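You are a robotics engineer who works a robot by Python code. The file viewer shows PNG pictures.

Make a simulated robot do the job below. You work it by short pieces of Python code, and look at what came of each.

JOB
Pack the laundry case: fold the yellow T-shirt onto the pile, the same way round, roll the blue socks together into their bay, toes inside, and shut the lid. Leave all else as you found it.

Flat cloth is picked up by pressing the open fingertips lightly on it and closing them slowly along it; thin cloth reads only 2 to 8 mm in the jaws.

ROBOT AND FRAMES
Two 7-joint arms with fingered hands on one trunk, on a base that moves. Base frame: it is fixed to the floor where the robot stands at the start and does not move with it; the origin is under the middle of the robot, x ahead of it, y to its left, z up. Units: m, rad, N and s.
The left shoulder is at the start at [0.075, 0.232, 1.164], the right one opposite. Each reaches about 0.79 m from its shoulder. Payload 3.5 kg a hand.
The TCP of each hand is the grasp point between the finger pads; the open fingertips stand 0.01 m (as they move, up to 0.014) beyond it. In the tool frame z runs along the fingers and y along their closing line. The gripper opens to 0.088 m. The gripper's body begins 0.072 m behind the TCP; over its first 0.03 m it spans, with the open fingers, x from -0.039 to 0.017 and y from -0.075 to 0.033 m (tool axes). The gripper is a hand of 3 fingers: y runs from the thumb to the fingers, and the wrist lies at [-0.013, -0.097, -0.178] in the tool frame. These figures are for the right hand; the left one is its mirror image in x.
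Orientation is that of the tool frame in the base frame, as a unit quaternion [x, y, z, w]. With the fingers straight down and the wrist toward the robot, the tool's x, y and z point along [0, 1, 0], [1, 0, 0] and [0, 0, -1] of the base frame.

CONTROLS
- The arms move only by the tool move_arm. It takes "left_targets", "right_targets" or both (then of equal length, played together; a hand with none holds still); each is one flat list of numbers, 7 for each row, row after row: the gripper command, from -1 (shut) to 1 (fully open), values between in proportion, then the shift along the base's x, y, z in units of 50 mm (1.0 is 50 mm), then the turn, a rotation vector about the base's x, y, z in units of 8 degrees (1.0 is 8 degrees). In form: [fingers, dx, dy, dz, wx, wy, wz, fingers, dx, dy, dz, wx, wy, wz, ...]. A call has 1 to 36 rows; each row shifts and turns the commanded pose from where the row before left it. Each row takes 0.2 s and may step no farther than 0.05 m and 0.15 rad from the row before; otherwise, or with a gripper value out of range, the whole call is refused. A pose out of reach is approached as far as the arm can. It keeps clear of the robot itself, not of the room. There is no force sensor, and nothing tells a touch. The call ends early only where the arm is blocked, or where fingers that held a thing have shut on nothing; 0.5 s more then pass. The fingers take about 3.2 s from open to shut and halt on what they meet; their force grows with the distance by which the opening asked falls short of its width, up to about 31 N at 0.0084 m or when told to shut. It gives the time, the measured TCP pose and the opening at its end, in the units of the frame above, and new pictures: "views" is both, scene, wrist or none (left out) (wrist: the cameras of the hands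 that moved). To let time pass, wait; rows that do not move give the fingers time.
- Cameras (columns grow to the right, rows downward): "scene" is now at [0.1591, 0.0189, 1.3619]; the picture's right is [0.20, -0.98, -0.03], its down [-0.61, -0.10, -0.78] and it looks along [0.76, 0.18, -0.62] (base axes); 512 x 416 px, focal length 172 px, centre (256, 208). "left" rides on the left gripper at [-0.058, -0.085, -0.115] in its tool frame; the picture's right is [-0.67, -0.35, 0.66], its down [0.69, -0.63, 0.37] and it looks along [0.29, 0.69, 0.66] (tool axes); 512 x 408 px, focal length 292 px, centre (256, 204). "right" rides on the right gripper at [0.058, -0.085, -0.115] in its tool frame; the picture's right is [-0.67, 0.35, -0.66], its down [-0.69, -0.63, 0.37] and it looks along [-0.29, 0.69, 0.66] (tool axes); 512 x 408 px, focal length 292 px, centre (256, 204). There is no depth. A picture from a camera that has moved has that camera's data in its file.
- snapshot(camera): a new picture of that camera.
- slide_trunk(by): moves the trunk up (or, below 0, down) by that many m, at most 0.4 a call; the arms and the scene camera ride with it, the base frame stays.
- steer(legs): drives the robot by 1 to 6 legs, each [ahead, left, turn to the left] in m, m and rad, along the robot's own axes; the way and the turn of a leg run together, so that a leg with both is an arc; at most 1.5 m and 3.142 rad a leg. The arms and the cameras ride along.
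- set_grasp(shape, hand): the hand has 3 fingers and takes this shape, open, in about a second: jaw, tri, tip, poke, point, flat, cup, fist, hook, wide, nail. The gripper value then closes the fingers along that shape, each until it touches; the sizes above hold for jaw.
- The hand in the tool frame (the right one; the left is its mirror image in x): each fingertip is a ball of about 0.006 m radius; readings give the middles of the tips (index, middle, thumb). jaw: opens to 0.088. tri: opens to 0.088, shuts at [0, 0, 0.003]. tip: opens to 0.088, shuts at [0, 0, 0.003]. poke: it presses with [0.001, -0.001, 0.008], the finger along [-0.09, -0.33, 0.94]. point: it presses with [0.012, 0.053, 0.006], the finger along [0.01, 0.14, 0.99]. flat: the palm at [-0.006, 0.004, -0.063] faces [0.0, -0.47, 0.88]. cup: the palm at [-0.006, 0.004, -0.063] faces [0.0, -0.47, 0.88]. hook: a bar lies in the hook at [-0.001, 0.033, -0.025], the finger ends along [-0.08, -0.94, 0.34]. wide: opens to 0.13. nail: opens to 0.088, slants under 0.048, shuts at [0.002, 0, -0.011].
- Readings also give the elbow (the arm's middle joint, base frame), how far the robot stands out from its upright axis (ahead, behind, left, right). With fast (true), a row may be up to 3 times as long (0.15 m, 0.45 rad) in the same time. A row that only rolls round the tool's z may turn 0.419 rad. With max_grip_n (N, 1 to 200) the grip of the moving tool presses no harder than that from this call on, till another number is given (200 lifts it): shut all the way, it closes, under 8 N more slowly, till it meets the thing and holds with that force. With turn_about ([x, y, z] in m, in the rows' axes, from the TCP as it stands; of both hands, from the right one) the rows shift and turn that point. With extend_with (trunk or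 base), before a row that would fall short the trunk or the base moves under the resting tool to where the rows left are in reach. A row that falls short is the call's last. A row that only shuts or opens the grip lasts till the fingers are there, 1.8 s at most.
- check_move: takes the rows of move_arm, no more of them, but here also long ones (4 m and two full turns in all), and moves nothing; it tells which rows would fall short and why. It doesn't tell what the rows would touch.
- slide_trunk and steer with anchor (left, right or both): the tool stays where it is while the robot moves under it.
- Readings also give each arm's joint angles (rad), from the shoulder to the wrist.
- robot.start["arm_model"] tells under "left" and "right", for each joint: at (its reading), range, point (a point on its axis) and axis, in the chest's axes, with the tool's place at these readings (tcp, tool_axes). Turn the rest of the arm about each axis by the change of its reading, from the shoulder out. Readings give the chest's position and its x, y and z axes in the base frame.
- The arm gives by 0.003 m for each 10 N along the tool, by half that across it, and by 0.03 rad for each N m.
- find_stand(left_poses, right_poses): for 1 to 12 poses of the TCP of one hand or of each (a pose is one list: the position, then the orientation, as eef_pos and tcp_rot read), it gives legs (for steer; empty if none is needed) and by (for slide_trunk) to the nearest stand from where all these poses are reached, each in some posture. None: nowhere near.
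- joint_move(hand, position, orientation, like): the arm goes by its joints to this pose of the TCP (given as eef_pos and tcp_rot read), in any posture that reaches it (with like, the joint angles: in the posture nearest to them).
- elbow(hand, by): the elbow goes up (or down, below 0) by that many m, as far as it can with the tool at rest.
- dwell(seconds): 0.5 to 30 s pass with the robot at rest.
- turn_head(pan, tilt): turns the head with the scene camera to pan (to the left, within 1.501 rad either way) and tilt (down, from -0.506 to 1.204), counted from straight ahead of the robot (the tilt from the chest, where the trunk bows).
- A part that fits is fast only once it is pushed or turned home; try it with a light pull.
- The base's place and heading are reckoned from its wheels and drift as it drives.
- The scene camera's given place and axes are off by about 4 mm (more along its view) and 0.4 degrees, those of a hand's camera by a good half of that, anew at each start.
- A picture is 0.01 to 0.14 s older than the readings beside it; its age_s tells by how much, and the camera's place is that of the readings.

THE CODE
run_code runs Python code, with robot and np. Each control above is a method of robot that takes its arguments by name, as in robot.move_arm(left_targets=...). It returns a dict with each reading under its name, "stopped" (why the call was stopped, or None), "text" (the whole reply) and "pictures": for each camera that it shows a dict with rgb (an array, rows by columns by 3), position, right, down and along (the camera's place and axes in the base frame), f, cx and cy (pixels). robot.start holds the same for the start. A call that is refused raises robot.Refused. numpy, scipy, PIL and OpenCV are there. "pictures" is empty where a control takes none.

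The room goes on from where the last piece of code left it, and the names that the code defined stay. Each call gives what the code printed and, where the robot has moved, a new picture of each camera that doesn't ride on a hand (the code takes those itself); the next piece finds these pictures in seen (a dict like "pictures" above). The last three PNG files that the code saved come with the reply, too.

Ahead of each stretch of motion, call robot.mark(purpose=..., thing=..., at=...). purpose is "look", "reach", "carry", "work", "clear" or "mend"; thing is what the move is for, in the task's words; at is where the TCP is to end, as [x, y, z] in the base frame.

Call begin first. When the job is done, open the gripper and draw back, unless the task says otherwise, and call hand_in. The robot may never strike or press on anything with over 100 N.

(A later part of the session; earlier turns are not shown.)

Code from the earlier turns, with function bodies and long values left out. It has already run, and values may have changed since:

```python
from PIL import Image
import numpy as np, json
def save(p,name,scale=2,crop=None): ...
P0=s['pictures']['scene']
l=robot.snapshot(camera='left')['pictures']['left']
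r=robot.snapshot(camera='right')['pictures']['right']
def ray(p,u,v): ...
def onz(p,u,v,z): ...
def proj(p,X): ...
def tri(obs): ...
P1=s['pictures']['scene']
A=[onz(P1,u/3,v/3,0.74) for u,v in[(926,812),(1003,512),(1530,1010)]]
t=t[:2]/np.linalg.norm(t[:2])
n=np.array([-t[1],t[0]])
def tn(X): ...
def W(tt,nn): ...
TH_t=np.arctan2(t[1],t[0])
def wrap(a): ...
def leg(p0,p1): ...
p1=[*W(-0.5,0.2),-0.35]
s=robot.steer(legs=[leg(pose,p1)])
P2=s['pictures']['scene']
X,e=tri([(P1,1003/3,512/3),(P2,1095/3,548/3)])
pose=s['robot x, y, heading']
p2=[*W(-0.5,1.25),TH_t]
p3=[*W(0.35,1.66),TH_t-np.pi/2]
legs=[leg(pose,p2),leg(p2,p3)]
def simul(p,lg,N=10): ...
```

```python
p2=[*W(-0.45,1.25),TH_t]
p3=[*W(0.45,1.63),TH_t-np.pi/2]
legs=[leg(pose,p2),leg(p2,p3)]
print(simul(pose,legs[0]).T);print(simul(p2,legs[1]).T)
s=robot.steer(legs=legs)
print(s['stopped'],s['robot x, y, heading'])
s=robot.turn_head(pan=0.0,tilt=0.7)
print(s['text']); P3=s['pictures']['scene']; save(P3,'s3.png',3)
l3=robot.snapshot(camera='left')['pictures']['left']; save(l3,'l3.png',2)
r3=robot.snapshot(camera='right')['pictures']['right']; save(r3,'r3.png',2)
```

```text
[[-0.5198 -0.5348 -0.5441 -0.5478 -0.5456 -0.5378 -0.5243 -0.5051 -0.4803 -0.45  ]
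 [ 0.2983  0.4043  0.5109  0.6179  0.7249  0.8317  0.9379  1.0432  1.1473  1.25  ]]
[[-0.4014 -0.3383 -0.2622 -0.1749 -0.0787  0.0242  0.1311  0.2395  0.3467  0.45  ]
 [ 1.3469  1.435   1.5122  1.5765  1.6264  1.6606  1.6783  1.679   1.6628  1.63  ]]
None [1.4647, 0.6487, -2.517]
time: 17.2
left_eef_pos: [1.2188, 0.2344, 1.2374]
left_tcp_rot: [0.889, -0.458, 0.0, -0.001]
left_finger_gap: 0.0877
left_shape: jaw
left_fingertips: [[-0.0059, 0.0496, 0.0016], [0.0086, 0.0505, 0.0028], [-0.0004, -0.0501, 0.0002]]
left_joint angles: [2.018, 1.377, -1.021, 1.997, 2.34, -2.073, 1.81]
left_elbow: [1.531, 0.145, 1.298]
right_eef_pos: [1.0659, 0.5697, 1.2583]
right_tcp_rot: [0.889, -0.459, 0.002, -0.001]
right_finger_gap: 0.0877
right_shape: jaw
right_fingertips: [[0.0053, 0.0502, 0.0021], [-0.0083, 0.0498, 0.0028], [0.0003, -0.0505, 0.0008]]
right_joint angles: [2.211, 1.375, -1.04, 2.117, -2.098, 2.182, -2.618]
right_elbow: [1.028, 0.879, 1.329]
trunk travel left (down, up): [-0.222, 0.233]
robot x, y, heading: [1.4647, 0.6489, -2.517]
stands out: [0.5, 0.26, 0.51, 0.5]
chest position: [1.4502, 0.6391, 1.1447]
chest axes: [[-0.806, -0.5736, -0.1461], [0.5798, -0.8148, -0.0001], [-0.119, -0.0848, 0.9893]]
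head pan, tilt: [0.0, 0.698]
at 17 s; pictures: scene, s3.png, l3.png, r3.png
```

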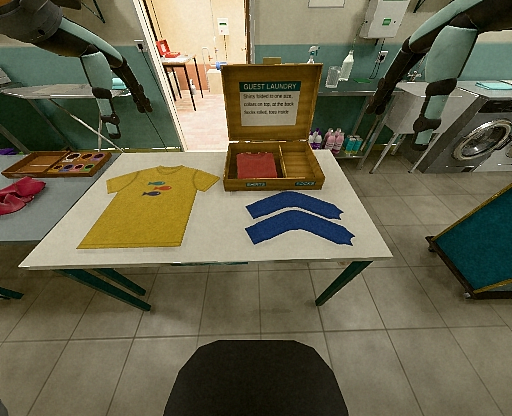

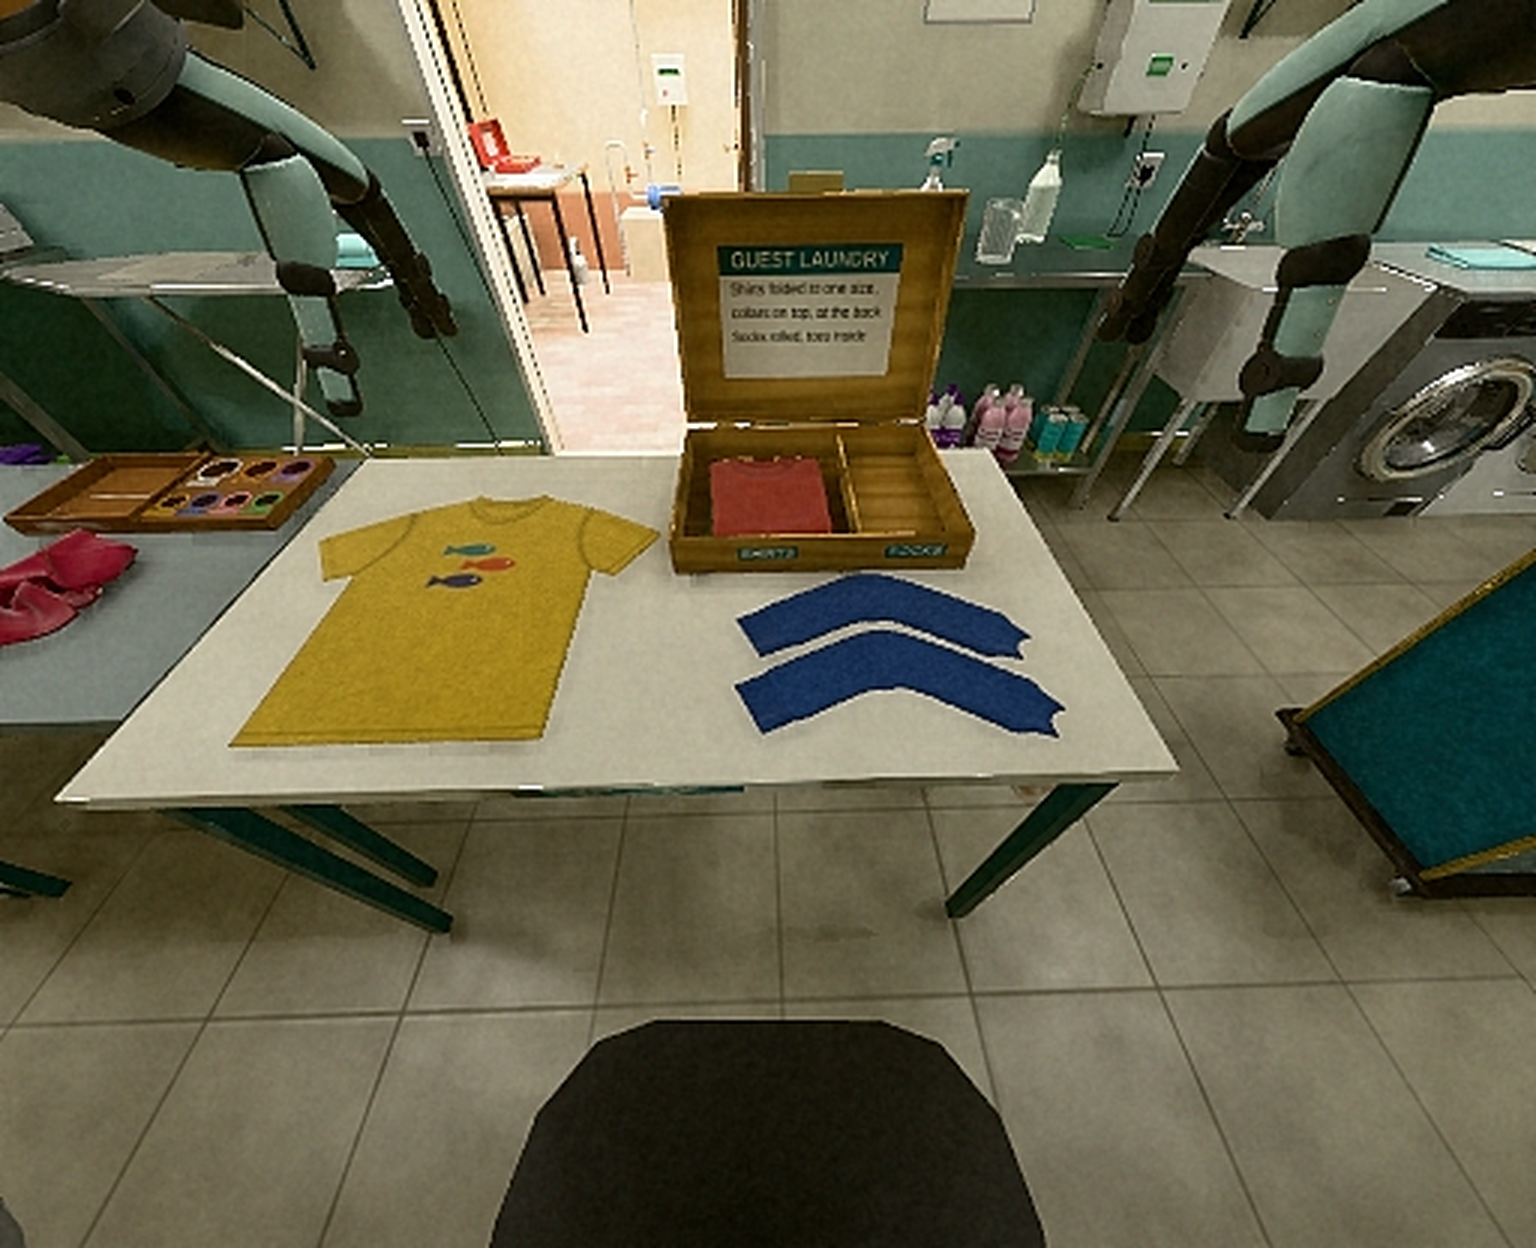

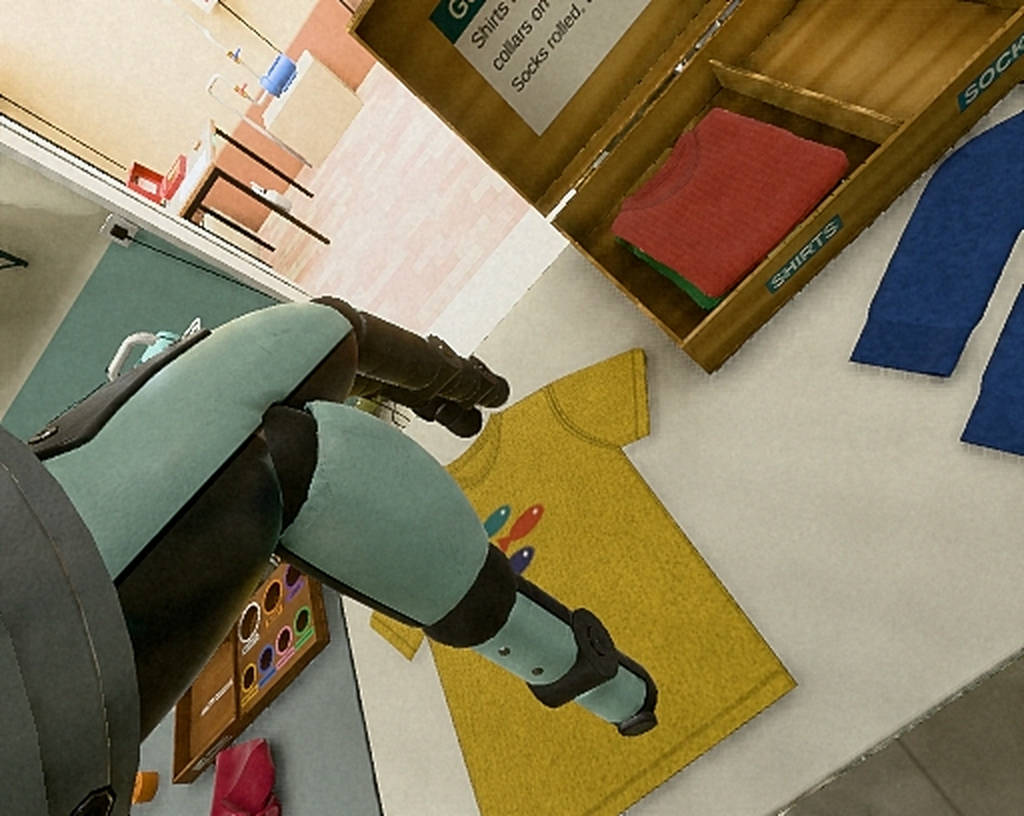

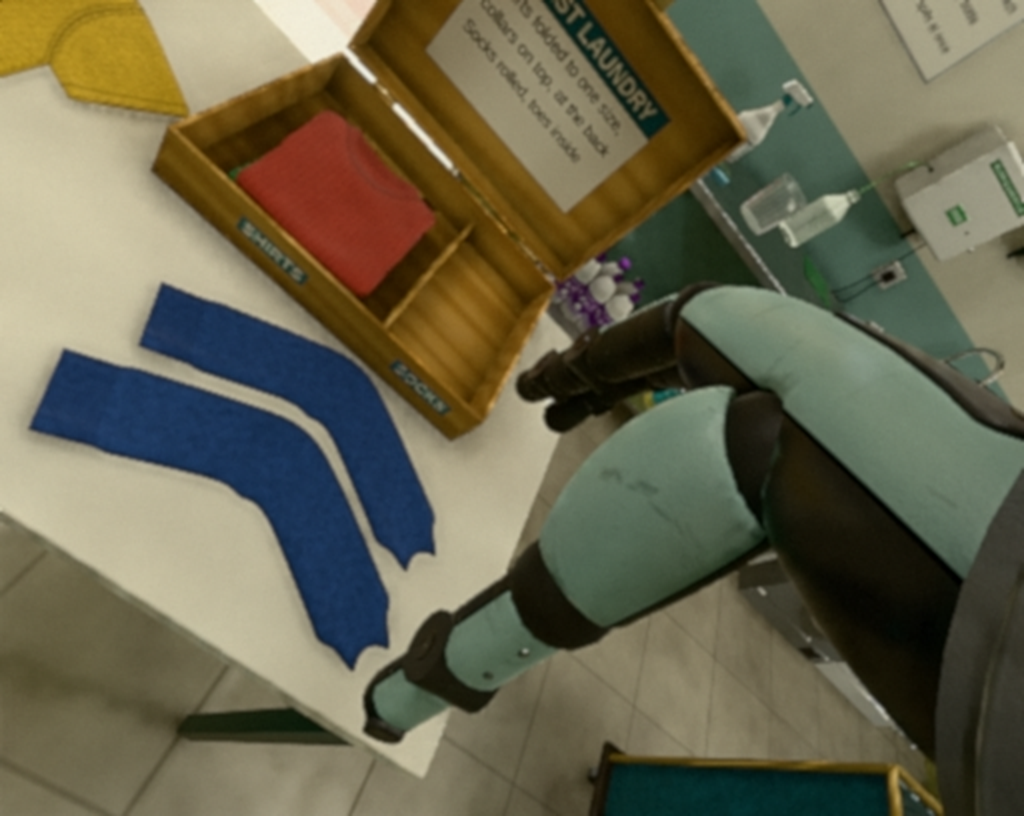

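```python
def grid(p,name,crop,scale,step=10):
    from PIL import ImageDraw
    im=Image.fromarray(p['rgb']).crop(crop); im=im.resize((im.width*scale,im.height*scale),Image.BICUBIC)
    d=ImageDraw.Draw(im)
    for u in range((crop[0]//step+1)*step,crop[2],step):
        d.line([((u-crop[0])*scale,0),((u-crop[0])*scale,8)],fill=(255,255,255)); d.text(((u-crop[0])*scale+2,8),str(u),fill=(255,255,255))
    for v in range((crop[1]//step+1)*step,crop[3],step):
        d.line([(0,(v-crop[1])*scale),(8,(v-crop[1])*scale)],fill=(255,255,255)); d.text((10,(v-crop[1])*scale-5),str(v),fill=(255,255,255))
    im.save(name)
pts={
'hemR':[(P3,543/3,738/3),(l3,797/2,686/2)],
'sleeveRtop':[(P3,659/3,533/3),(l3,645/2,348/2),(r3,189/2,115/2)],
'sleeveRbot':[(P3,614/3,576/3),(l3,650/2,435/2),(r3,68/2,98/2)],
'armpitR':[(P3,591/3,570/3),(l3,622/2,447/2),(r3,50/2,65/2)],
'cuff1a':[(P3,737/3,620/3),(r3,163/2,283/2)],
'cuff1a2':[(P3,737/3,620/3),(l3,850/2,360/2),(r3,163/2,283/2)],
'cuff1b':[(P3,760/3,657/3),(l3,950/2,377/2),(r3,139/2,344/2)],
'cuff2a':[(P3,735/3,686/3),(l3,961/2,440/2),(r3,64/2,349/2)],
'cuff2b':[(P3,763/3,734/3),(r3,30/2,429/2)],
'tabR':[(P3,1178/3,771/3),(r3,424/2,778/2)],
'caseFLbot':[(P3,673/3,573/3),(l3,711/2,374/2),(r3,152/2,168/2)],
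'caseFLtop':[(P3,668/3,540/3),(l3,682/2,346/2),(r3,168/2,126/2)],
'caseFRtop':[(P3,976/3,535/3),(r3,483/2,420/2)],
'caseFRbot':[(P3,965/3,567/3),(r3,452/2,439/2)],
'caseBLtop':[(P3,686/3,428/3),(l3,553/2,222/2),(r3,345/2,53/2)],
'caseBRtop':[(P3,924/3,425/3),(r3,555/2,285/2)],
'divB':[(P3,838/3,435/3),(l3,710/2,62/2),(r3,473/2,226/2)],
'lidL':[(P3,663/3,196/3),(l3,349/2,30/2)],
'lidR':[(P3,969/3,192/3),(r3,747/2,140/2)],
'pileBL':[(P3,711/3,462/3),(l3,613/2,228/2),(r3,328/2,110/2)],
'pileBR':[(P3,817/3,459/3),(l3,718/2,108/2),(r3,435/2,218/2)],
'pileFR':[(l3,848/2,158/2),(r3,362/2,297/2)],
'pileFL':[(l3,716/2,298/2),(r3,236/2,178/2)],
}
R={}
for k,o in pts.items():
    X,e=tri(o);R[k]=X;print(k,X,e)
grid(l3,'a.png',(270,20,440,200),7)
grid(r3,'b.png',(70,10,290,230),5)
```

```text
hemR [1.2441 0.1546 0.7858] [array([-0.6,  0.3]), array([ 0.4, -1.3])]
sleeveRtop [0.891  0.0191 0.8104] [array([-0.3, -0.1]), array([ 0.3, -0. ]), array([0.4, 0.4])]
sleeveRbot [1.0018 0.0239 0.8008] [array([-0.8, -0.2]), array([1.1, 0.2]), array([1.7, 0.6])]
armpitR [ 1.0113 -0.0137  0.801 ] [array([-0.3, -0.2]), array([0.5, 0.6]), array([1. , 0.4])]
cuff1a [0.9657 0.2395 0.8065] [array([-0.3, -0.4]), array([0.1, 1.1])]
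cuff1a2 [0.9575 0.2296 0.7914] [array([-0.8, -0.2]), array([1.2, 0.2]), array([1.5, 0.7])]
cuff1b [0.9966 0.3009 0.7986] [array([-0.6, -0.2]), array([0.6, 0.1]), array([0.8, 0.8])]
cuff2a [1.0519 0.2999 0.7933] [array([-0.8, -0.1]), array([1.5, 0.4]), array([1.9, 0.3])]
cuff2b [1.091  0.3754 0.8046] [array([-0.3, -0.3]), array([0.1, 0.9])]
tabR [0.8395 0.7906 0.7821] [array([-0.9, -0.4]), array([0.5, 1.4])]
caseFLbot [0.9433 0.0964 0.8025] [array([-0.3, -0.2]), array([0.4, 0.2]), array([0.6, 0.7])]
caseFLtop [0.9417 0.0957 0.8672] [array([-0.6, -0.4]), array([0.9, 0.8]), array([1.4, 0.9])]
caseFRtop [0.6782 0.4569 0.8741] [array([-1. , -0.8]), array([0.1, 2.3])]
caseFRbot [0.6874 0.4603 0.8196] [array([-0.9, -0.7]), array([0.2, 2. ])]
caseBLtop [ 0.6799 -0.0983  0.8677] [array([-0.2, -0.1]), array([ 0. , -0.2]), array([-0. ,  0.5])]
caseBRtop [0.4536 0.2723 0.8927] [array([-0.6, -0.7]), array([-0.2,  1.6])]
divB [0.5121 0.1319 0.8446] [array([-0.7,  1.1]), array([ 2. , -0.4]), array([ 2.1, -1.9])]
lidL [ 0.6157 -0.1481  1.1937] [array([0., 0.]), array([-0., -0.])]
lidR [0.445  0.2585 1.2142] [array([-0.1, -0.4]), array([-0.3,  0.6])]
pileBL [ 0.7235 -0.0064  0.8496] [array([-0.6, -0.1]), array([0.9, 0. ]), array([1. , 0.3])]
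pileBR [0.591  0.1336 0.8387] [array([-0.8,  0.1]), array([ 0.7, -0.8]), array([0.7, 0.6])]
pileFR [0.7552 0.2601 0.8327] [array([0.8, 1. ]), array([ 0.9, -0.6])]
pileFL [0.8742 0.1201 0.8393] [array([0.2, 0.2]), array([ 0.2, -0.1])]
at 17 s; pictures: a.png, b.png
```

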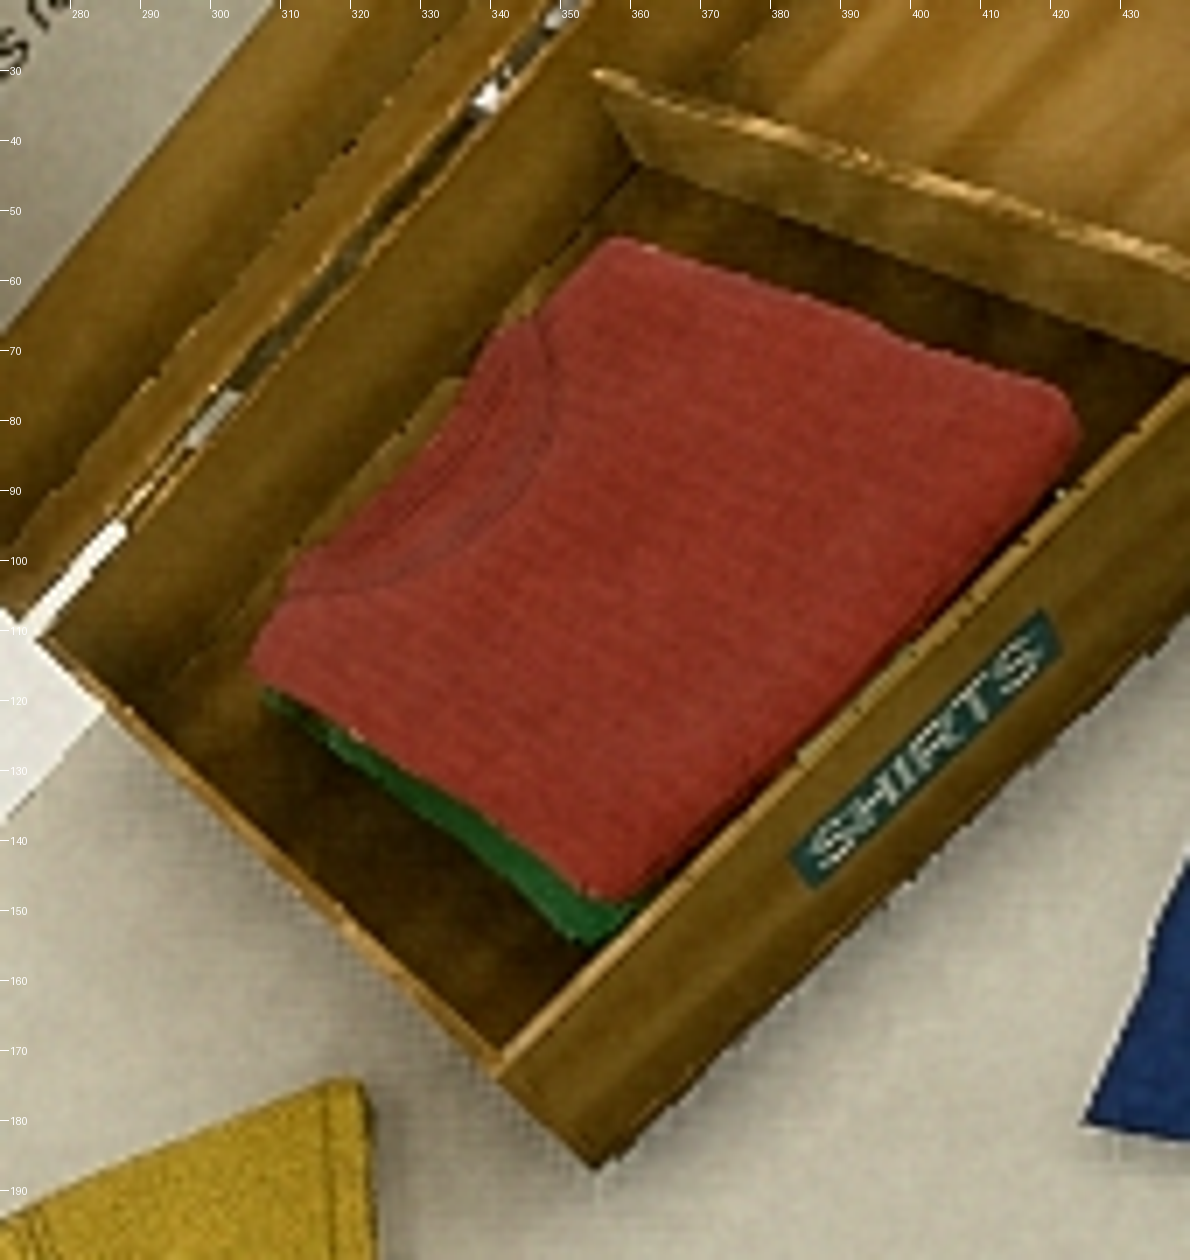

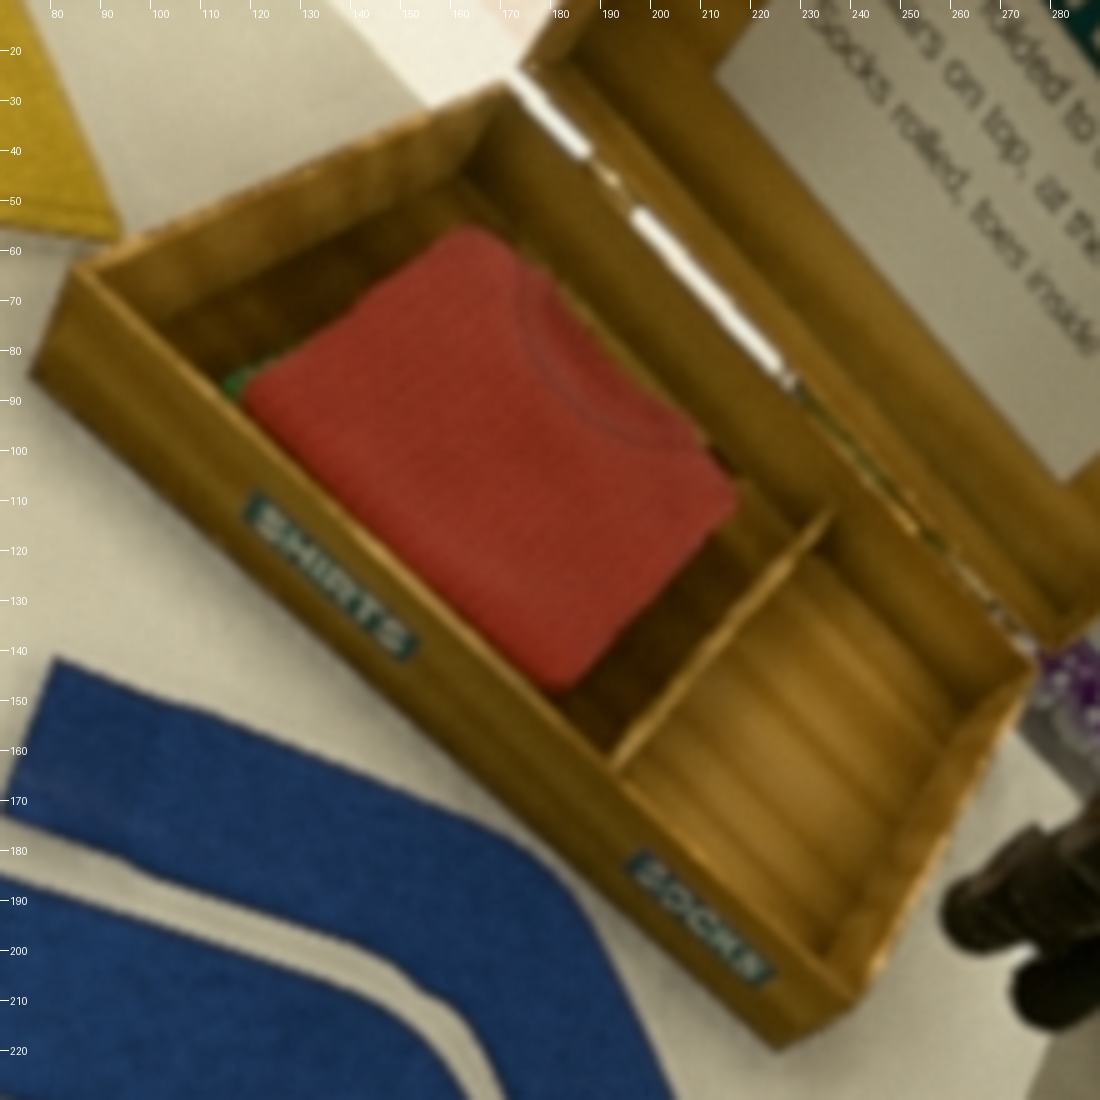

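```python
import cv2
ZT=0.792
a=onz(P3,55/3,800/3,ZT);b=onz(P3,1178/3,771/3,ZT)
ey=(a-b);ey[2]=0;print('len',np.linalg.norm(ey));ey/=np.linalg.norm(ey)
ex=np.array([ey[1],-ey[0],0]);ez=np.array([0,0,1.])
O=b.copy();O[2]=0   # near right table corner
RT=np.array([ex,ey,ez]).T
def T(X): return RT.T@(np.array(X)-O)
def B(x): return O+RT@np.array(x)
print(ex,ey,np.arctan2(ex[1],ex[0]))
print('robot',T([*s['robot x, y, heading'][:2],0]))
for k in R: print(k,T(R[k]))
def topo(p,name,z=None,xr=(-0.05,0.8),yr=(-0.05,1.3),res=0.001,step=0.05,draw=True):
    z=ZT if z is None else z
    xs=np.arange(xr[1],xr[0],-res);ys=np.arange(yr[1],yr[0],-res)
    Yg,Xg=np.meshgrid(ys,xs)
    Pw=O+Xg[...,None]*ex+Yg[...,None]*ey+np.array([0,0,z])
    d=Pw-np.array(p['position']);al=d@np.array(p['along'])
    u=p['cx']+p['f']*(d@np.array(p['right']))/al-0.5;v=p['cy']+p['f']*(d@np.array(p['down']))/al-0.5
    u[al<=0]=-10
    im=cv2.remap(p['rgb'],u.astype(np.float32),v.astype(np.float32),cv2.INTER_CUBIC)
    if not draw: return im
    ov=im.copy()
    for x in np.arange(np.ceil(xr[0]/step)*step,xr[1],step):
        r_=int(round((xr[1]-x)/res));cv2.line(ov,(0,r_),(im.shape[1],r_),(255,255,255),1)
    for y in np.arange(np.ceil(yr[0]/step)*step,yr[1],step):
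        c_=int(round((yr[1]-y)/res));cv2.line(ov,(c_,0),(c_,im.shape[0]),(255,255,255),1)
    im=cv2.addWeighted(im,0.75,ov,0.25,0)
    for x in np.arange(np.ceil(xr[0]/step)*step,xr[1],step):
        r_=int(round((xr[1]-x)/res));cv2.putText(im,'%.2f'%x,(2,r_-2),cv2.FONT_HERSHEY_SIMPLEX,0.4,(255,0,255),1)
    for y in np.arange(np.ceil(yr[0]/step)*step,yr[1],step):
        c_=int(round((yr[1]-y)/res));cv2.putText(im,'%.2f'%y,(c_-14,12),cv2.FONT_HERSHEY_SIMPLEX,0.4,(255,0,255),1)
    if name: Image.fromarray(im).save(name)
    return im
_=topo(P3,'a.png');_=topo(l3,'b.png');_=topo(r3,'c.png')
```

```text
len 1.2595205364248705
[-0.7991 -0.6012  0.    ] [ 0.6012 -0.7991  0.    ] -2.496612108983635
robot [-0.4084  0.4831  0.    ]
hemR [0.065  0.7455 0.7858]
sleeveRtop [0.4286 0.6415 0.8104]
sleeveRbot [0.3373 0.7043 0.8008]
armpitR [0.3523 0.7401 0.801 ]
cuff1a [0.2365 0.5103 0.8065]
cuff1a2 [0.249  0.5133 0.7914]
cuff1b [0.1749 0.4798 0.7986]
cuff2a [0.1313 0.5138 0.7933]
cuff2b [0.0547 0.477  0.8046]
tabR [ 0.0061 -0.006   0.7821]
caseFLbot [0.3404 0.6111 0.8025]
caseFLtop [0.3421 0.6107 0.8672]
caseFRtop [0.3355 0.1638 0.8741]
caseFRbot [0.3262 0.1665 0.8196]
caseBLtop [0.668  0.6083 0.8677]
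caseBRtop [0.626  0.1762 0.8927]
divB [0.6637 0.3235 0.8446]
lidL [0.7493 0.6096 1.1937]
lidR [0.6412 0.1821 1.2142]
pileBL [0.5779 0.5612 0.8496]
pileBR [0.5996 0.3696 0.8387]
pileFR [0.3924 0.3673 0.8327]
pileFL [0.3814 0.5507 0.8393]
at 17 s; pictures: a.png, b.png, c.png
```

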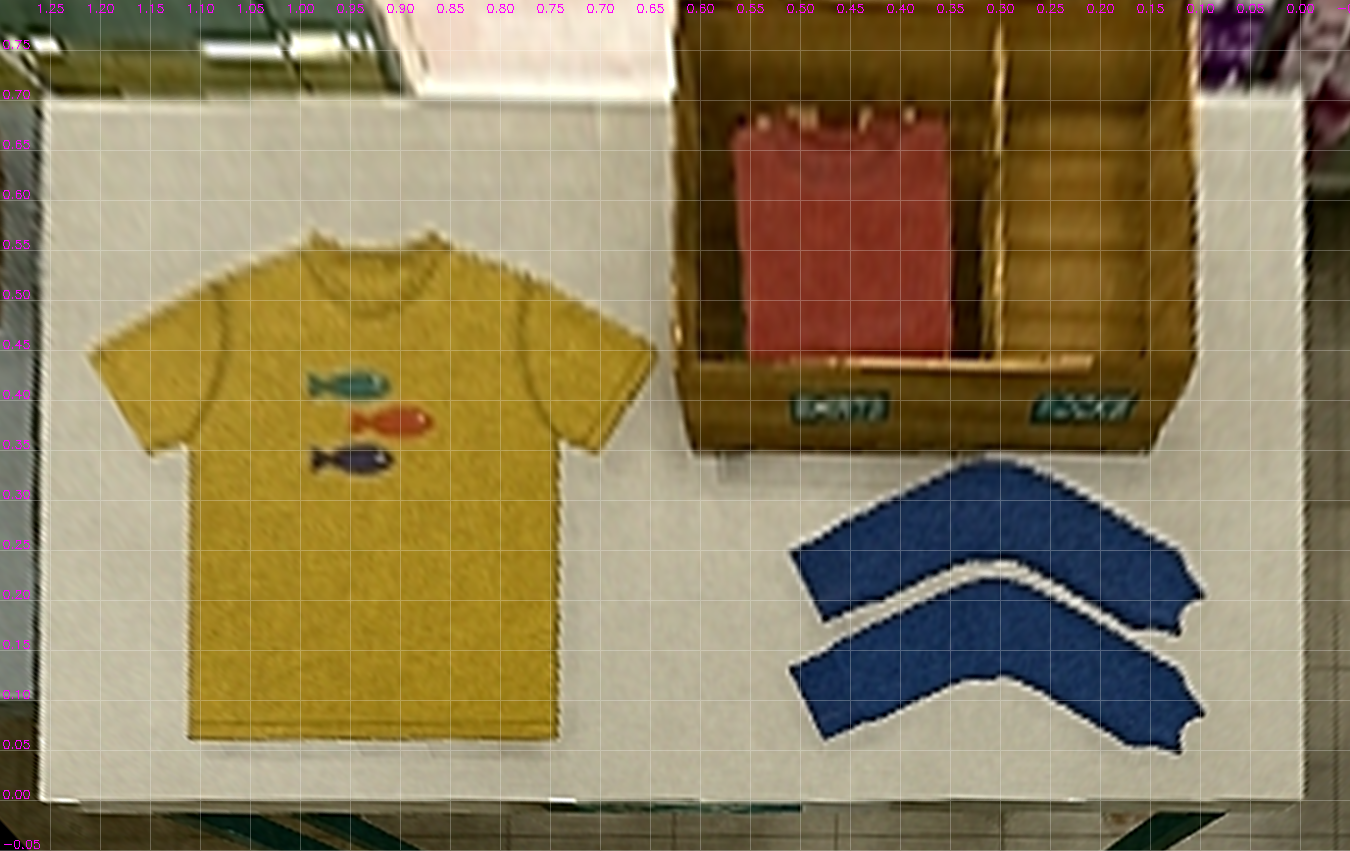

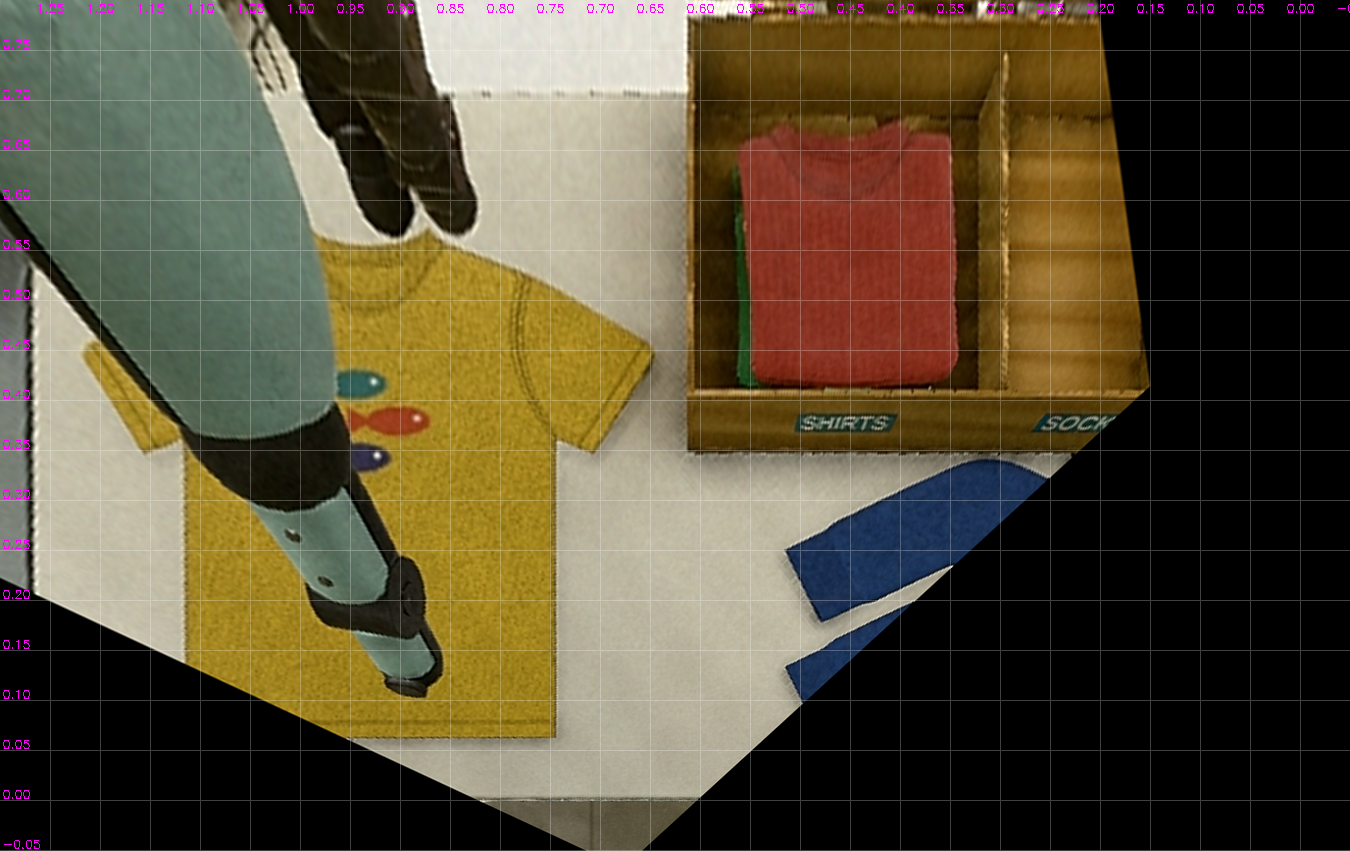

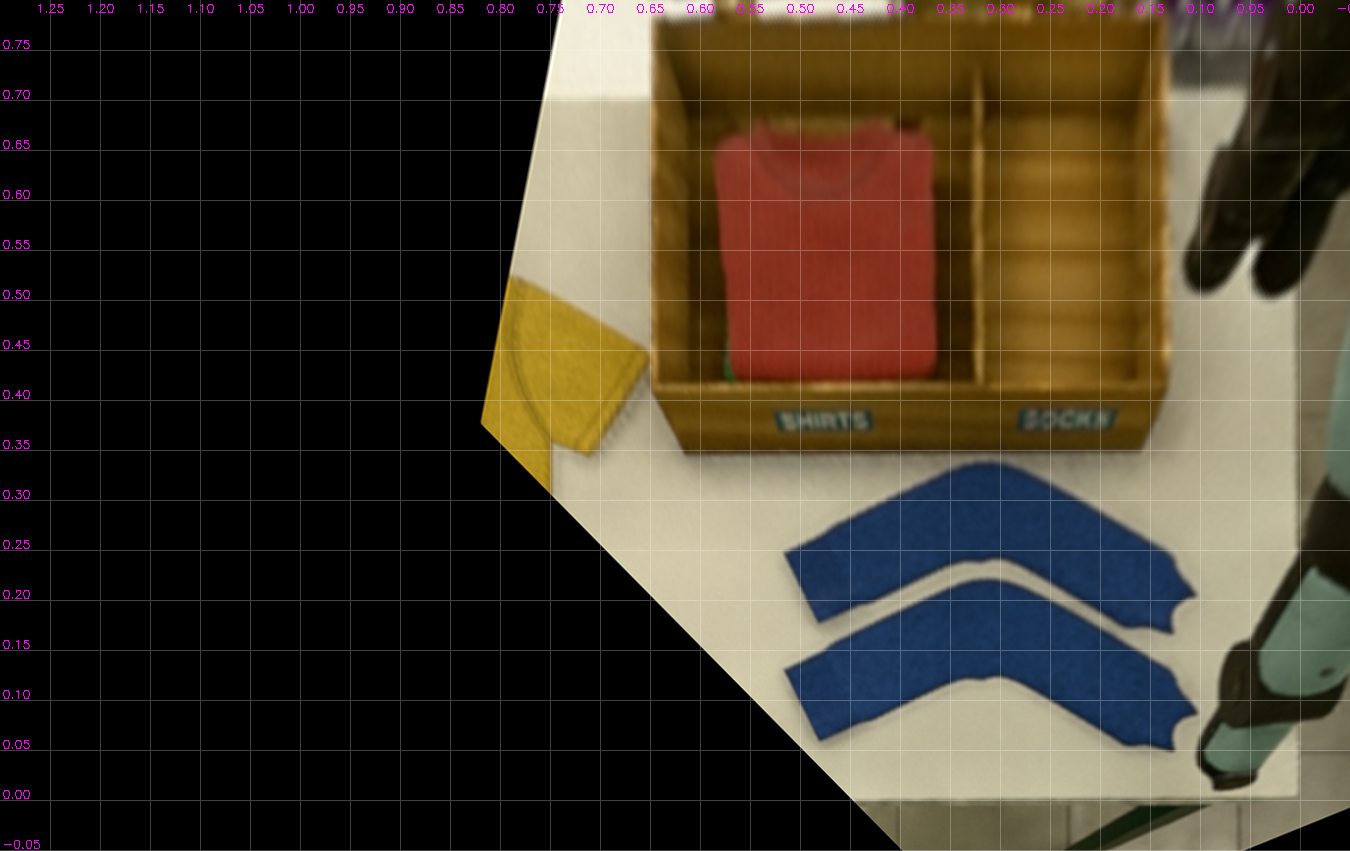

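```python
import time, os
print(os.cpu_count())
from scipy.spatial.transform import Rotation as Rot, Slerp
AM=robot.start['arm_model']
def rodr(a,th):
    K=np.array([[0,-a[2],a[1]],[a[2],0,-a[0]],[-a[1],a[0],0]]);return np.eye(3)+np.sin(th)*K+(1-np.cos(th))*K@K
MM={}
for h in('left','right'):
    m=AM[h];ax=np.array(m['axis']);ax/=np.linalg.norm(ax,axis=1)[:,None]
    U,_,Vt=np.linalg.svd(np.array(m['tool_axes']).T)
    MM[h]=dict(at=np.array(m['at']),rng=np.array(m['range']),pt=np.array(m['point']),ax=ax,tcp=np.array(m['tcp']),R=U@Vt)
def fk(h,q):
    m=MM[h];Rr=np.eye(3);p=np.zeros(3);pts=[];axs=[]
    for i in range(7):
        pts.append(Rr@m['pt'][i]+p);axs.append(Rr@m['ax'][i])
        Ri=rodr(m['ax'][i],q[i]-m['at'][i]);p=Rr@(m['pt'][i]-Ri@m['pt'][i])+p;Rr=Rr@Ri
    return Rr@m['tcp']+p,Rr@m['R'],np.array(pts),np.array(axs)
def ik(h,p,Rg,q0,it=60):
    q=np.array(q0,float);rng=MM[h]['rng']
    for k in range(it):
        x,Rr,pts,axs=fk(h,q)
        e=np.r_[p-x,0.3*Rot.from_matrix(Rg@Rr.T).as_rotvec()]
        if np.linalg.norm(e)<2e-4: break
        J=np.r_[np.cross(axs,x-pts).T,0.3*axs.T]
        w=np.ones(7)
        for _ in range(2):
            Jw=J*w;dq=w*(Jw.T@np.linalg.solve(Jw@Jw.T+2e-4*np.eye(6),e))
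            bad=((q+dq<rng[:,0]+0.05)&(dq<0))|((q+dq>rng[:,1]-0.05)&(dq>0))
            if not bad.any():break
            w[bad]=0.02
        mx=np.abs(dq).max()
        if mx>0.3:dq*=0.3/mx
        q=np.clip(q+dq,rng[:,0]+0.03,rng[:,1]-0.03)
    return q,np.linalg.norm(e)
# tool orientation in the table frame: yaw of tool y (deg, 0=ahead), then tilt
R0=np.array([[0,1,0],[1,0,0],[0,0,-1.]]).T
def ori(yaw=0,pitch=0,roll=0):
    # pitch>0: fingers point toward tool +y (away from the wrist); roll about tool y
    return Rot.from_euler('z',yaw,degrees=True).as_matrix()@R0@Rot.from_euler('x',-pitch,degrees=True).as_matrix()@Rot.from_euler('y',roll,degrees=True).as_matrix()
print(ori(0,30), ori(90,0,20))
CH_R=np.array(robot.start['chest axes']).T;CH_p=np.array([0.0167,0,1.1447])
def to_chest(stand,p,Rg,dz=0):
    Rb=Rot.from_euler('z',stand[2]).as_matrix();pb=Rb.T@(np.array(p)-[stand[0],stand[1],0])
    return CH_R.T@(pb-CH_p-[0,0,dz]),CH_R.T@Rb.T@Rg
def from_chest(stand,p,dz=0):
    Rb=Rot.from_euler('z',stand[2]).as_matrix();return (Rb@(CH_R@np.array(p).T+(CH_p+[0,0,dz])[:,None])).T+[stand[0],stand[1],0]
for h in MM:
    x,Rr,pts,axs=fk(h,MM[h]['at']);print(h,[np.linalg.norm(pts[i+1]-pts[i]).round(3) for i in range(6)], Rr.T@(pts[5]-x),Rr.T@axs[6])
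for z in (0.83,0.84): 
    print(z,[T(onz(l3,u,v,z)) for u,v in [(305.5,114),(357,53),(425,79),(356,150),(311,100),(341,66)]])
    print(z,[T(onz(r3,u,v,z)) for u,v in [(163,54),(218,109),(181,150),(117,89)]])
```

```text
2
[[ 0.     0.866  0.5  ]
 [ 1.     0.     0.   ]
 [ 0.     0.5   -0.866]] [[-0.9397  0.     -0.342 ]
 [ 0.      1.      0.    ]
 [ 0.342   0.     -0.9397]]
left [np.float64(0.067), np.float64(0.09), np.float64(0.213), np.float64(0.096), np.float64(0.194), np.float64(0.055)] [ 0.0127 -0.0969 -0.1778] [-0.     -0.6018 -0.7986]
right [np.float64(0.067), np.float64(0.09), np.float64(0.213), np.float64(0.096), np.float64(0.194), np.float64(0.055)] [-0.0127 -0.0969 -0.1778] [0.     0.6018 0.7986]
0.83 [array([0.6084, 0.5622, 0.83  ]), array([0.6193, 0.3674, 0.83  ]), array([0.3962, 0.3641, 0.83  ]), array([0.3919, 0.5536, 0.83  ]), array([0.6317, 0.5249, 0.83  ]), array([0.6331, 0.4125, 0.83  ])]
0.83 [array([0.6015, 0.5736, 0.83  ]), array([0.6128, 0.3713, 0.83  ]), array([0.3876, 0.3652, 0.83  ]), array([0.3873, 0.5549, 0.83  ])]
0.84 [array([0.5959, 0.5632, 0.84  ]), array([0.6066, 0.3721, 0.84  ]), array([0.3877, 0.3688, 0.84  ]), array([0.3835, 0.5547, 0.84  ]), array([0.6187, 0.5266, 0.84  ]), array([0.62  , 0.4163, 0.84  ])]
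0.84 [array([0.5881, 0.5698, 0.84  ]), array([0.5992, 0.3712, 0.84  ]), array([0.3782, 0.3653, 0.84  ]), array([0.3779, 0.5514, 0.84  ])]
at 17 s; pictures: none, as the robot has not moved
```

```python
def marg(h,q):
    r=MM[h]['rng'];return np.minimum(q-r[:,0],r[:,1]-q)
def trypath(h,stand,poses,q0=None,dz=0,N=4):
    q=MM[h]['at'].copy() if q0 is None else np.array(q0);x,Rr,_,_=fk(h,q);worst=0;mm=9;qs=[]
    for p,Rg in poses:
        pc,Rc=to_chest(stand,p,Rg,dz);sl=Slerp([0,1],Rot.from_matrix([Rr,Rc]))
        for k in range(1,N+1):
            q,e=ik(h,x+(pc-x)*k/N,sl(k/N).as_matrix(),q,it=25)
        worst=max(worst,e);mm=min(mm,marg(h,q).min());x,Rr=pc,Rc;qs.append((q.copy(),e))
    return worst,mm,qs
def Epath(X,yaw,roll=0,Y=0.828):
    return [([X,Y,ZT+0.15],ori(yaw,0,roll)),([X,Y,ZT+0.01],ori(yaw,0,roll)),([X,Y+0.02,ZT+0.40],ori(yaw,0,roll)),([X,Y+0.2,ZT+0.2],ori(yaw,0,roll)),([X,Y,ZT+0.02],ori(yaw,20,roll))]
t0=time.time()
for bx in(-0.22,-0.18):
  for by in (0.55,0.65,0.75,0.85):
    for yw in (20,35,50):
        st=(bx,by,np.radians(yw))
        a=trypath('right',st,Epath(0.51,90));b=trypath('left',st,Epath(0.09,90));c=trypath('left',st,Epath(0.09,-90))
        print(bx,by,yw,'R',[round(e,3) for q,e in a[2]],'L+',[round(e,3) for q,e in b[2]],'L-',[round(e,3) for q,e in c[2]])
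print(time.time()-t0)
```

```text
-0.22 0.55 20 R [np.float64(0.223), np.float64(0.183), np.float64(0.299), np.float64(0.241), np.float64(0.105)] L+ [np.float64(0.01), np.float64(0.059), np.float64(0.0), np.float64(0.0), np.float64(0.079)] L- [np.float64(0.0), np.float64(0.0), np.float64(0.066), np.float64(0.001), np.float64(0.0)]
-0.22 0.55 35 R [np.float64(0.163), np.float64(0.168), np.float64(0.277), np.float64(0.203), np.float64(0.057)] L+ [np.float64(0.0), np.float64(0.01), np.float64(0.0), np.float64(0.0), np.float64(0.039)] L- [np.float64(0.0), np.float64(0.0), np.float64(0.053), np.float64(0.0), np.float64(0.0)]
-0.22 0.55 50 R [np.float64(0.164), np.float64(0.112), np.float64(0.221), np.float64(0.197), np.float64(0.005)] L+ [np.float64(0.0), np.float64(0.0), np.float64(0.0), np.float64(0.0), np.float64(0.038)] L- [np.float64(0.0), np.float64(0.0), np.float64(0.044), np.float64(0.0), np.float64(0.0)]
-0.22 0.65 20 R [np.float64(0.158), np.float64(0.111), np.float64(0.087), np.float64(0.172), np.float64(0.065)] L+ [np.float64(0.0), np.float64(0.006), np.float64(0.032), np.float64(0.003), np.float64(0.052)] L- [np.float64(0.0), np.float64(0.0), np.float64(0.055), np.float64(0.0), np.float64(0.0)]
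-0.22 0.65 35 R [np.float64(0.156), np.float64(0.028), np.float64(0.04), np.float64(0.089), np.float64(0.018)] L+ [np.float64(0.0), np.float64(0.006), np.float64(0.083), np.float64(0.0), np.float64(0.065)] L- [np.float64(0.0), np.float64(0.0), np.float64(0.0), np.float64(0.0), np.float64(0.0)]
-0.22 0.65 50 R [np.float64(0.117), np.float64(0.0), np.float64(0.0), np.float64(0.041), np.float64(0.0)] L+ [np.float64(0.0), np.float64(0.015), np.float64(0.024), np.float64(0.0), np.float64(0.079)] L- [np.float64(0.0), np.float64(0.0), np.float64(0.0), np.float64(0.0), np.float64(0.0)]
-0.22 0.75 20 R [np.float64(0.154), np.float64(0.051), np.float64(0.057), np.float64(0.093), np.float64(0.042)] L+ [np.float64(0.018), np.float64(0.024), np.float64(0.077), np.float64(0.0), np.float64(0.085)] L- [np.float64(0.0), np.float64(0.0), np.float64(0.0), np.float64(0.0), np.float64(0.0)]
-0.22 0.75 35 R [np.float64(0.134), np.float64(0.0), np.float64(0.013), np.float64(0.041), np.float64(0.0)] L+ [np.float64(0.002), np.float64(0.042), np.float64(0.058), np.float64(0.0), np.float64(0.105)] L- [np.float64(0.0), np.float64(0.0), np.float64(0.0), np.float64(0.0), np.float64(0.0)]
-0.22 0.75 50 R [np.float64(0.127), np.float64(0.0), np.float64(0.005), np.float64(0.0), np.float64(0.0)] L+ [np.float64(0.0), np.float64(0.064), np.float64(0.037), np.float64(0.0), np.float64(0.126)] L- [np.float64(0.0), np.float64(0.0), np.float64(0.0), np.float64(0.0), np.float64(0.0)]
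-0.22 0.85 20 R [np.float64(0.166), np.float64(0.027), np.float64(0.041), np.float64(0.053), np.float64(0.031)] L+ [np.float64(0.069), np.float64(0.066), np.float64(0.121), np.float64(0.0), np.float64(0.131)] L- [np.float64(0.0), np.float64(0.0), np.float64(0.0), np.float64(0.0), np.float64(0.0)]
-0.22 0.85 35 R [np.float64(0.15), np.float64(0.0), np.float64(0.0), np.float64(0.002), np.float64(0.004)] L+ [np.float64(0.05), np.float64(0.092), np.float64(0.099), np.float64(0.0), np.float64(0.152)] L- [np.float64(0.0), np.float64(0.0), np.float64(0.0), np.float64(0.0), np.float64(0.0)]
-0.22 0.85 50 R [np.float64(0.0), np.float64(0.071), np.float64(0.0), np.float64(0.039), np.float64(0.116)] L+ [np.float64(0.042), np.float64(0.12), np.float64(0.075), np.float64(0.0), np.float64(0.172)] L- [np.float64(0.0), np.float64(0.0), np.float64(0.0), np.float64(0.0), np.float64(0.0)]
-0.18 0.55 20 R [np.float64(0.208), np.float64(0.18), np.float64(0.275), np.float64(0.232), np.float64(0.079)] L+ [np.float64(0.02), np.float64(0.072), np.float64(0.014), np.float64(0.0), np.float64(0.071)] L- [np.float64(0.0), np.float64(0.0), np.float64(0.089), np.float64(0.006), np.float64(0.0)]
-0.18 0.55 35 R [np.float64(0.123), np.float64(0.118), np.float64(0.244), np.float64(0.192), np.float64(0.021)] L+ [np.float64(0.0), np.float64(0.024), np.float64(0.0), np.float64(0.0), np.float64(0.048)] L- [np.float64(0.0), np.float64(0.0), np.float64(0.07), np.float64(0.0), np.float64(0.0)]
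-0.18 0.55 50 R [np.float64(0.104), np.float64(0.099), np.float64(0.196), np.float64(0.16), np.float64(0.0)] L+ [np.float64(0.0), np.float64(0.0), np.float64(0.0), np.float64(0.0), np.float64(0.049)] L- [np.float64(0.0), np.float64(0.0), np.float64(0.058), np.float64(0.0), np.float64(0.0)]
-0.18 0.65 20 R [np.float64(0.161), np.float64(0.16), np.float64(0.294), np.float64(0.192), np.float64(0.042)] L+ [np.float64(0.0), np.float64(0.013), np.float64(0.049), np.float64(0.02), np.float64(0.062)] L- [np.float64(0.0), np.float64(0.0), np.float64(0.06), np.float64(0.0), np.float64(0.0)]
-0.18 0.65 35 R [np.float64(0.151), np.float64(0.097), np.float64(0.245), np.float64(0.148), np.float64(0.0)] L+ [np.float64(0.0), np.float64(0.017), np.float64(0.022), np.float64(0.0), np.float64(0.073)] L- [np.float64(0.0), np.float64(0.0), np.float64(0.055), np.float64(0.0), np.float64(0.0)]
-0.18 0.65 50 R [np.float64(0.135), np.float64(0.0), np.float64(0.01), np.float64(0.012), np.float64(0.0)] L+ [np.float64(0.0), np.float64(0.023), np.float64(0.025), np.float64(0.0), np.float64(0.084)] L- [np.float64(0.0), np.float64(0.0), np.float64(0.035), np.float64(0.0), np.float64(0.0)]
-0.18 0.75 20 R [np.float64(0.134), np.float64(0.013), np.float64(0.026), np.float64(0.065), np.float64(0.01)] L+ [np.float64(0.026), np.float64(0.033), np.float64(0.092), np.float64(0.001), np.float64(0.093)] L- [np.float64(0.0), np.float64(0.0), np.float64(0.0), np.float64(0.0), np.float64(0.0)]
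-0.18 0.75 35 R [np.float64(0.116), np.float64(0.0), np.float64(0.0), np.float64(0.012), np.float64(0.0)] L+ [np.float64(0.008), np.float64(0.048), np.float64(0.066), np.float64(0.0), np.float64(0.107)] L- [np.float64(0.0), np.float64(0.0), np.float64(0.0), np.float64(0.0), np.float64(0.0)]
-0.18 0.75 50 R [np.float64(0.11), np.float64(0.0), np.float64(0.032), np.float64(0.0), np.float64(0.0)] L+ [np.float64(0.003), np.float64(0.065), np.float64(0.043), np.float64(0.0), np.float64(0.124)] L- [np.float64(0.0), np.float64(0.0), np.float64(0.0), np.float64(0.0), np.float64(0.0)]
-0.18 0.85 20 R [np.float64(0.137), np.float64(0.0), np.float64(0.006), np.float64(0.022), np.float64(0.0)] L+ [np.float64(0.077), np.float64(0.074), np.float64(0.134), np.float64(0.0), np.float64(0.138)] L- [np.float64(0.0), np.float64(0.0), np.float64(0.0), np.float64(0.0), np.float64(0.0)]
-0.18 0.85 35 R [np.float64(0.13), np.float64(0.0), np.float64(0.0), np.float64(0.0), np.float64(0.0)] L+ [np.float64(0.057), np.float64(0.092), np.float64(0.11), np.float64(0.0), np.float64(0.149)] L- [np.float64(0.0), np.float64(0.0), np.float64(0.0), np.float64(0.0), np.float64(0.0)]
-0.18 0.85 50 R [np.float64(0.124), np.float64(0.048), np.float64(0.0), np.float64(0.014), np.float64(0.085)] L+ [np.float64(0.041), np.float64(0.114), np.float64(0.084), np.float64(0.0), np.float64(0.165)] L- [np.float64(0.0), np.float64(0.0), np.float64(0.0), np.float64(0.0), np.float64(0.0)]
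17.3659086227417
at 17 s; pictures: none, as the robot has not moved
```

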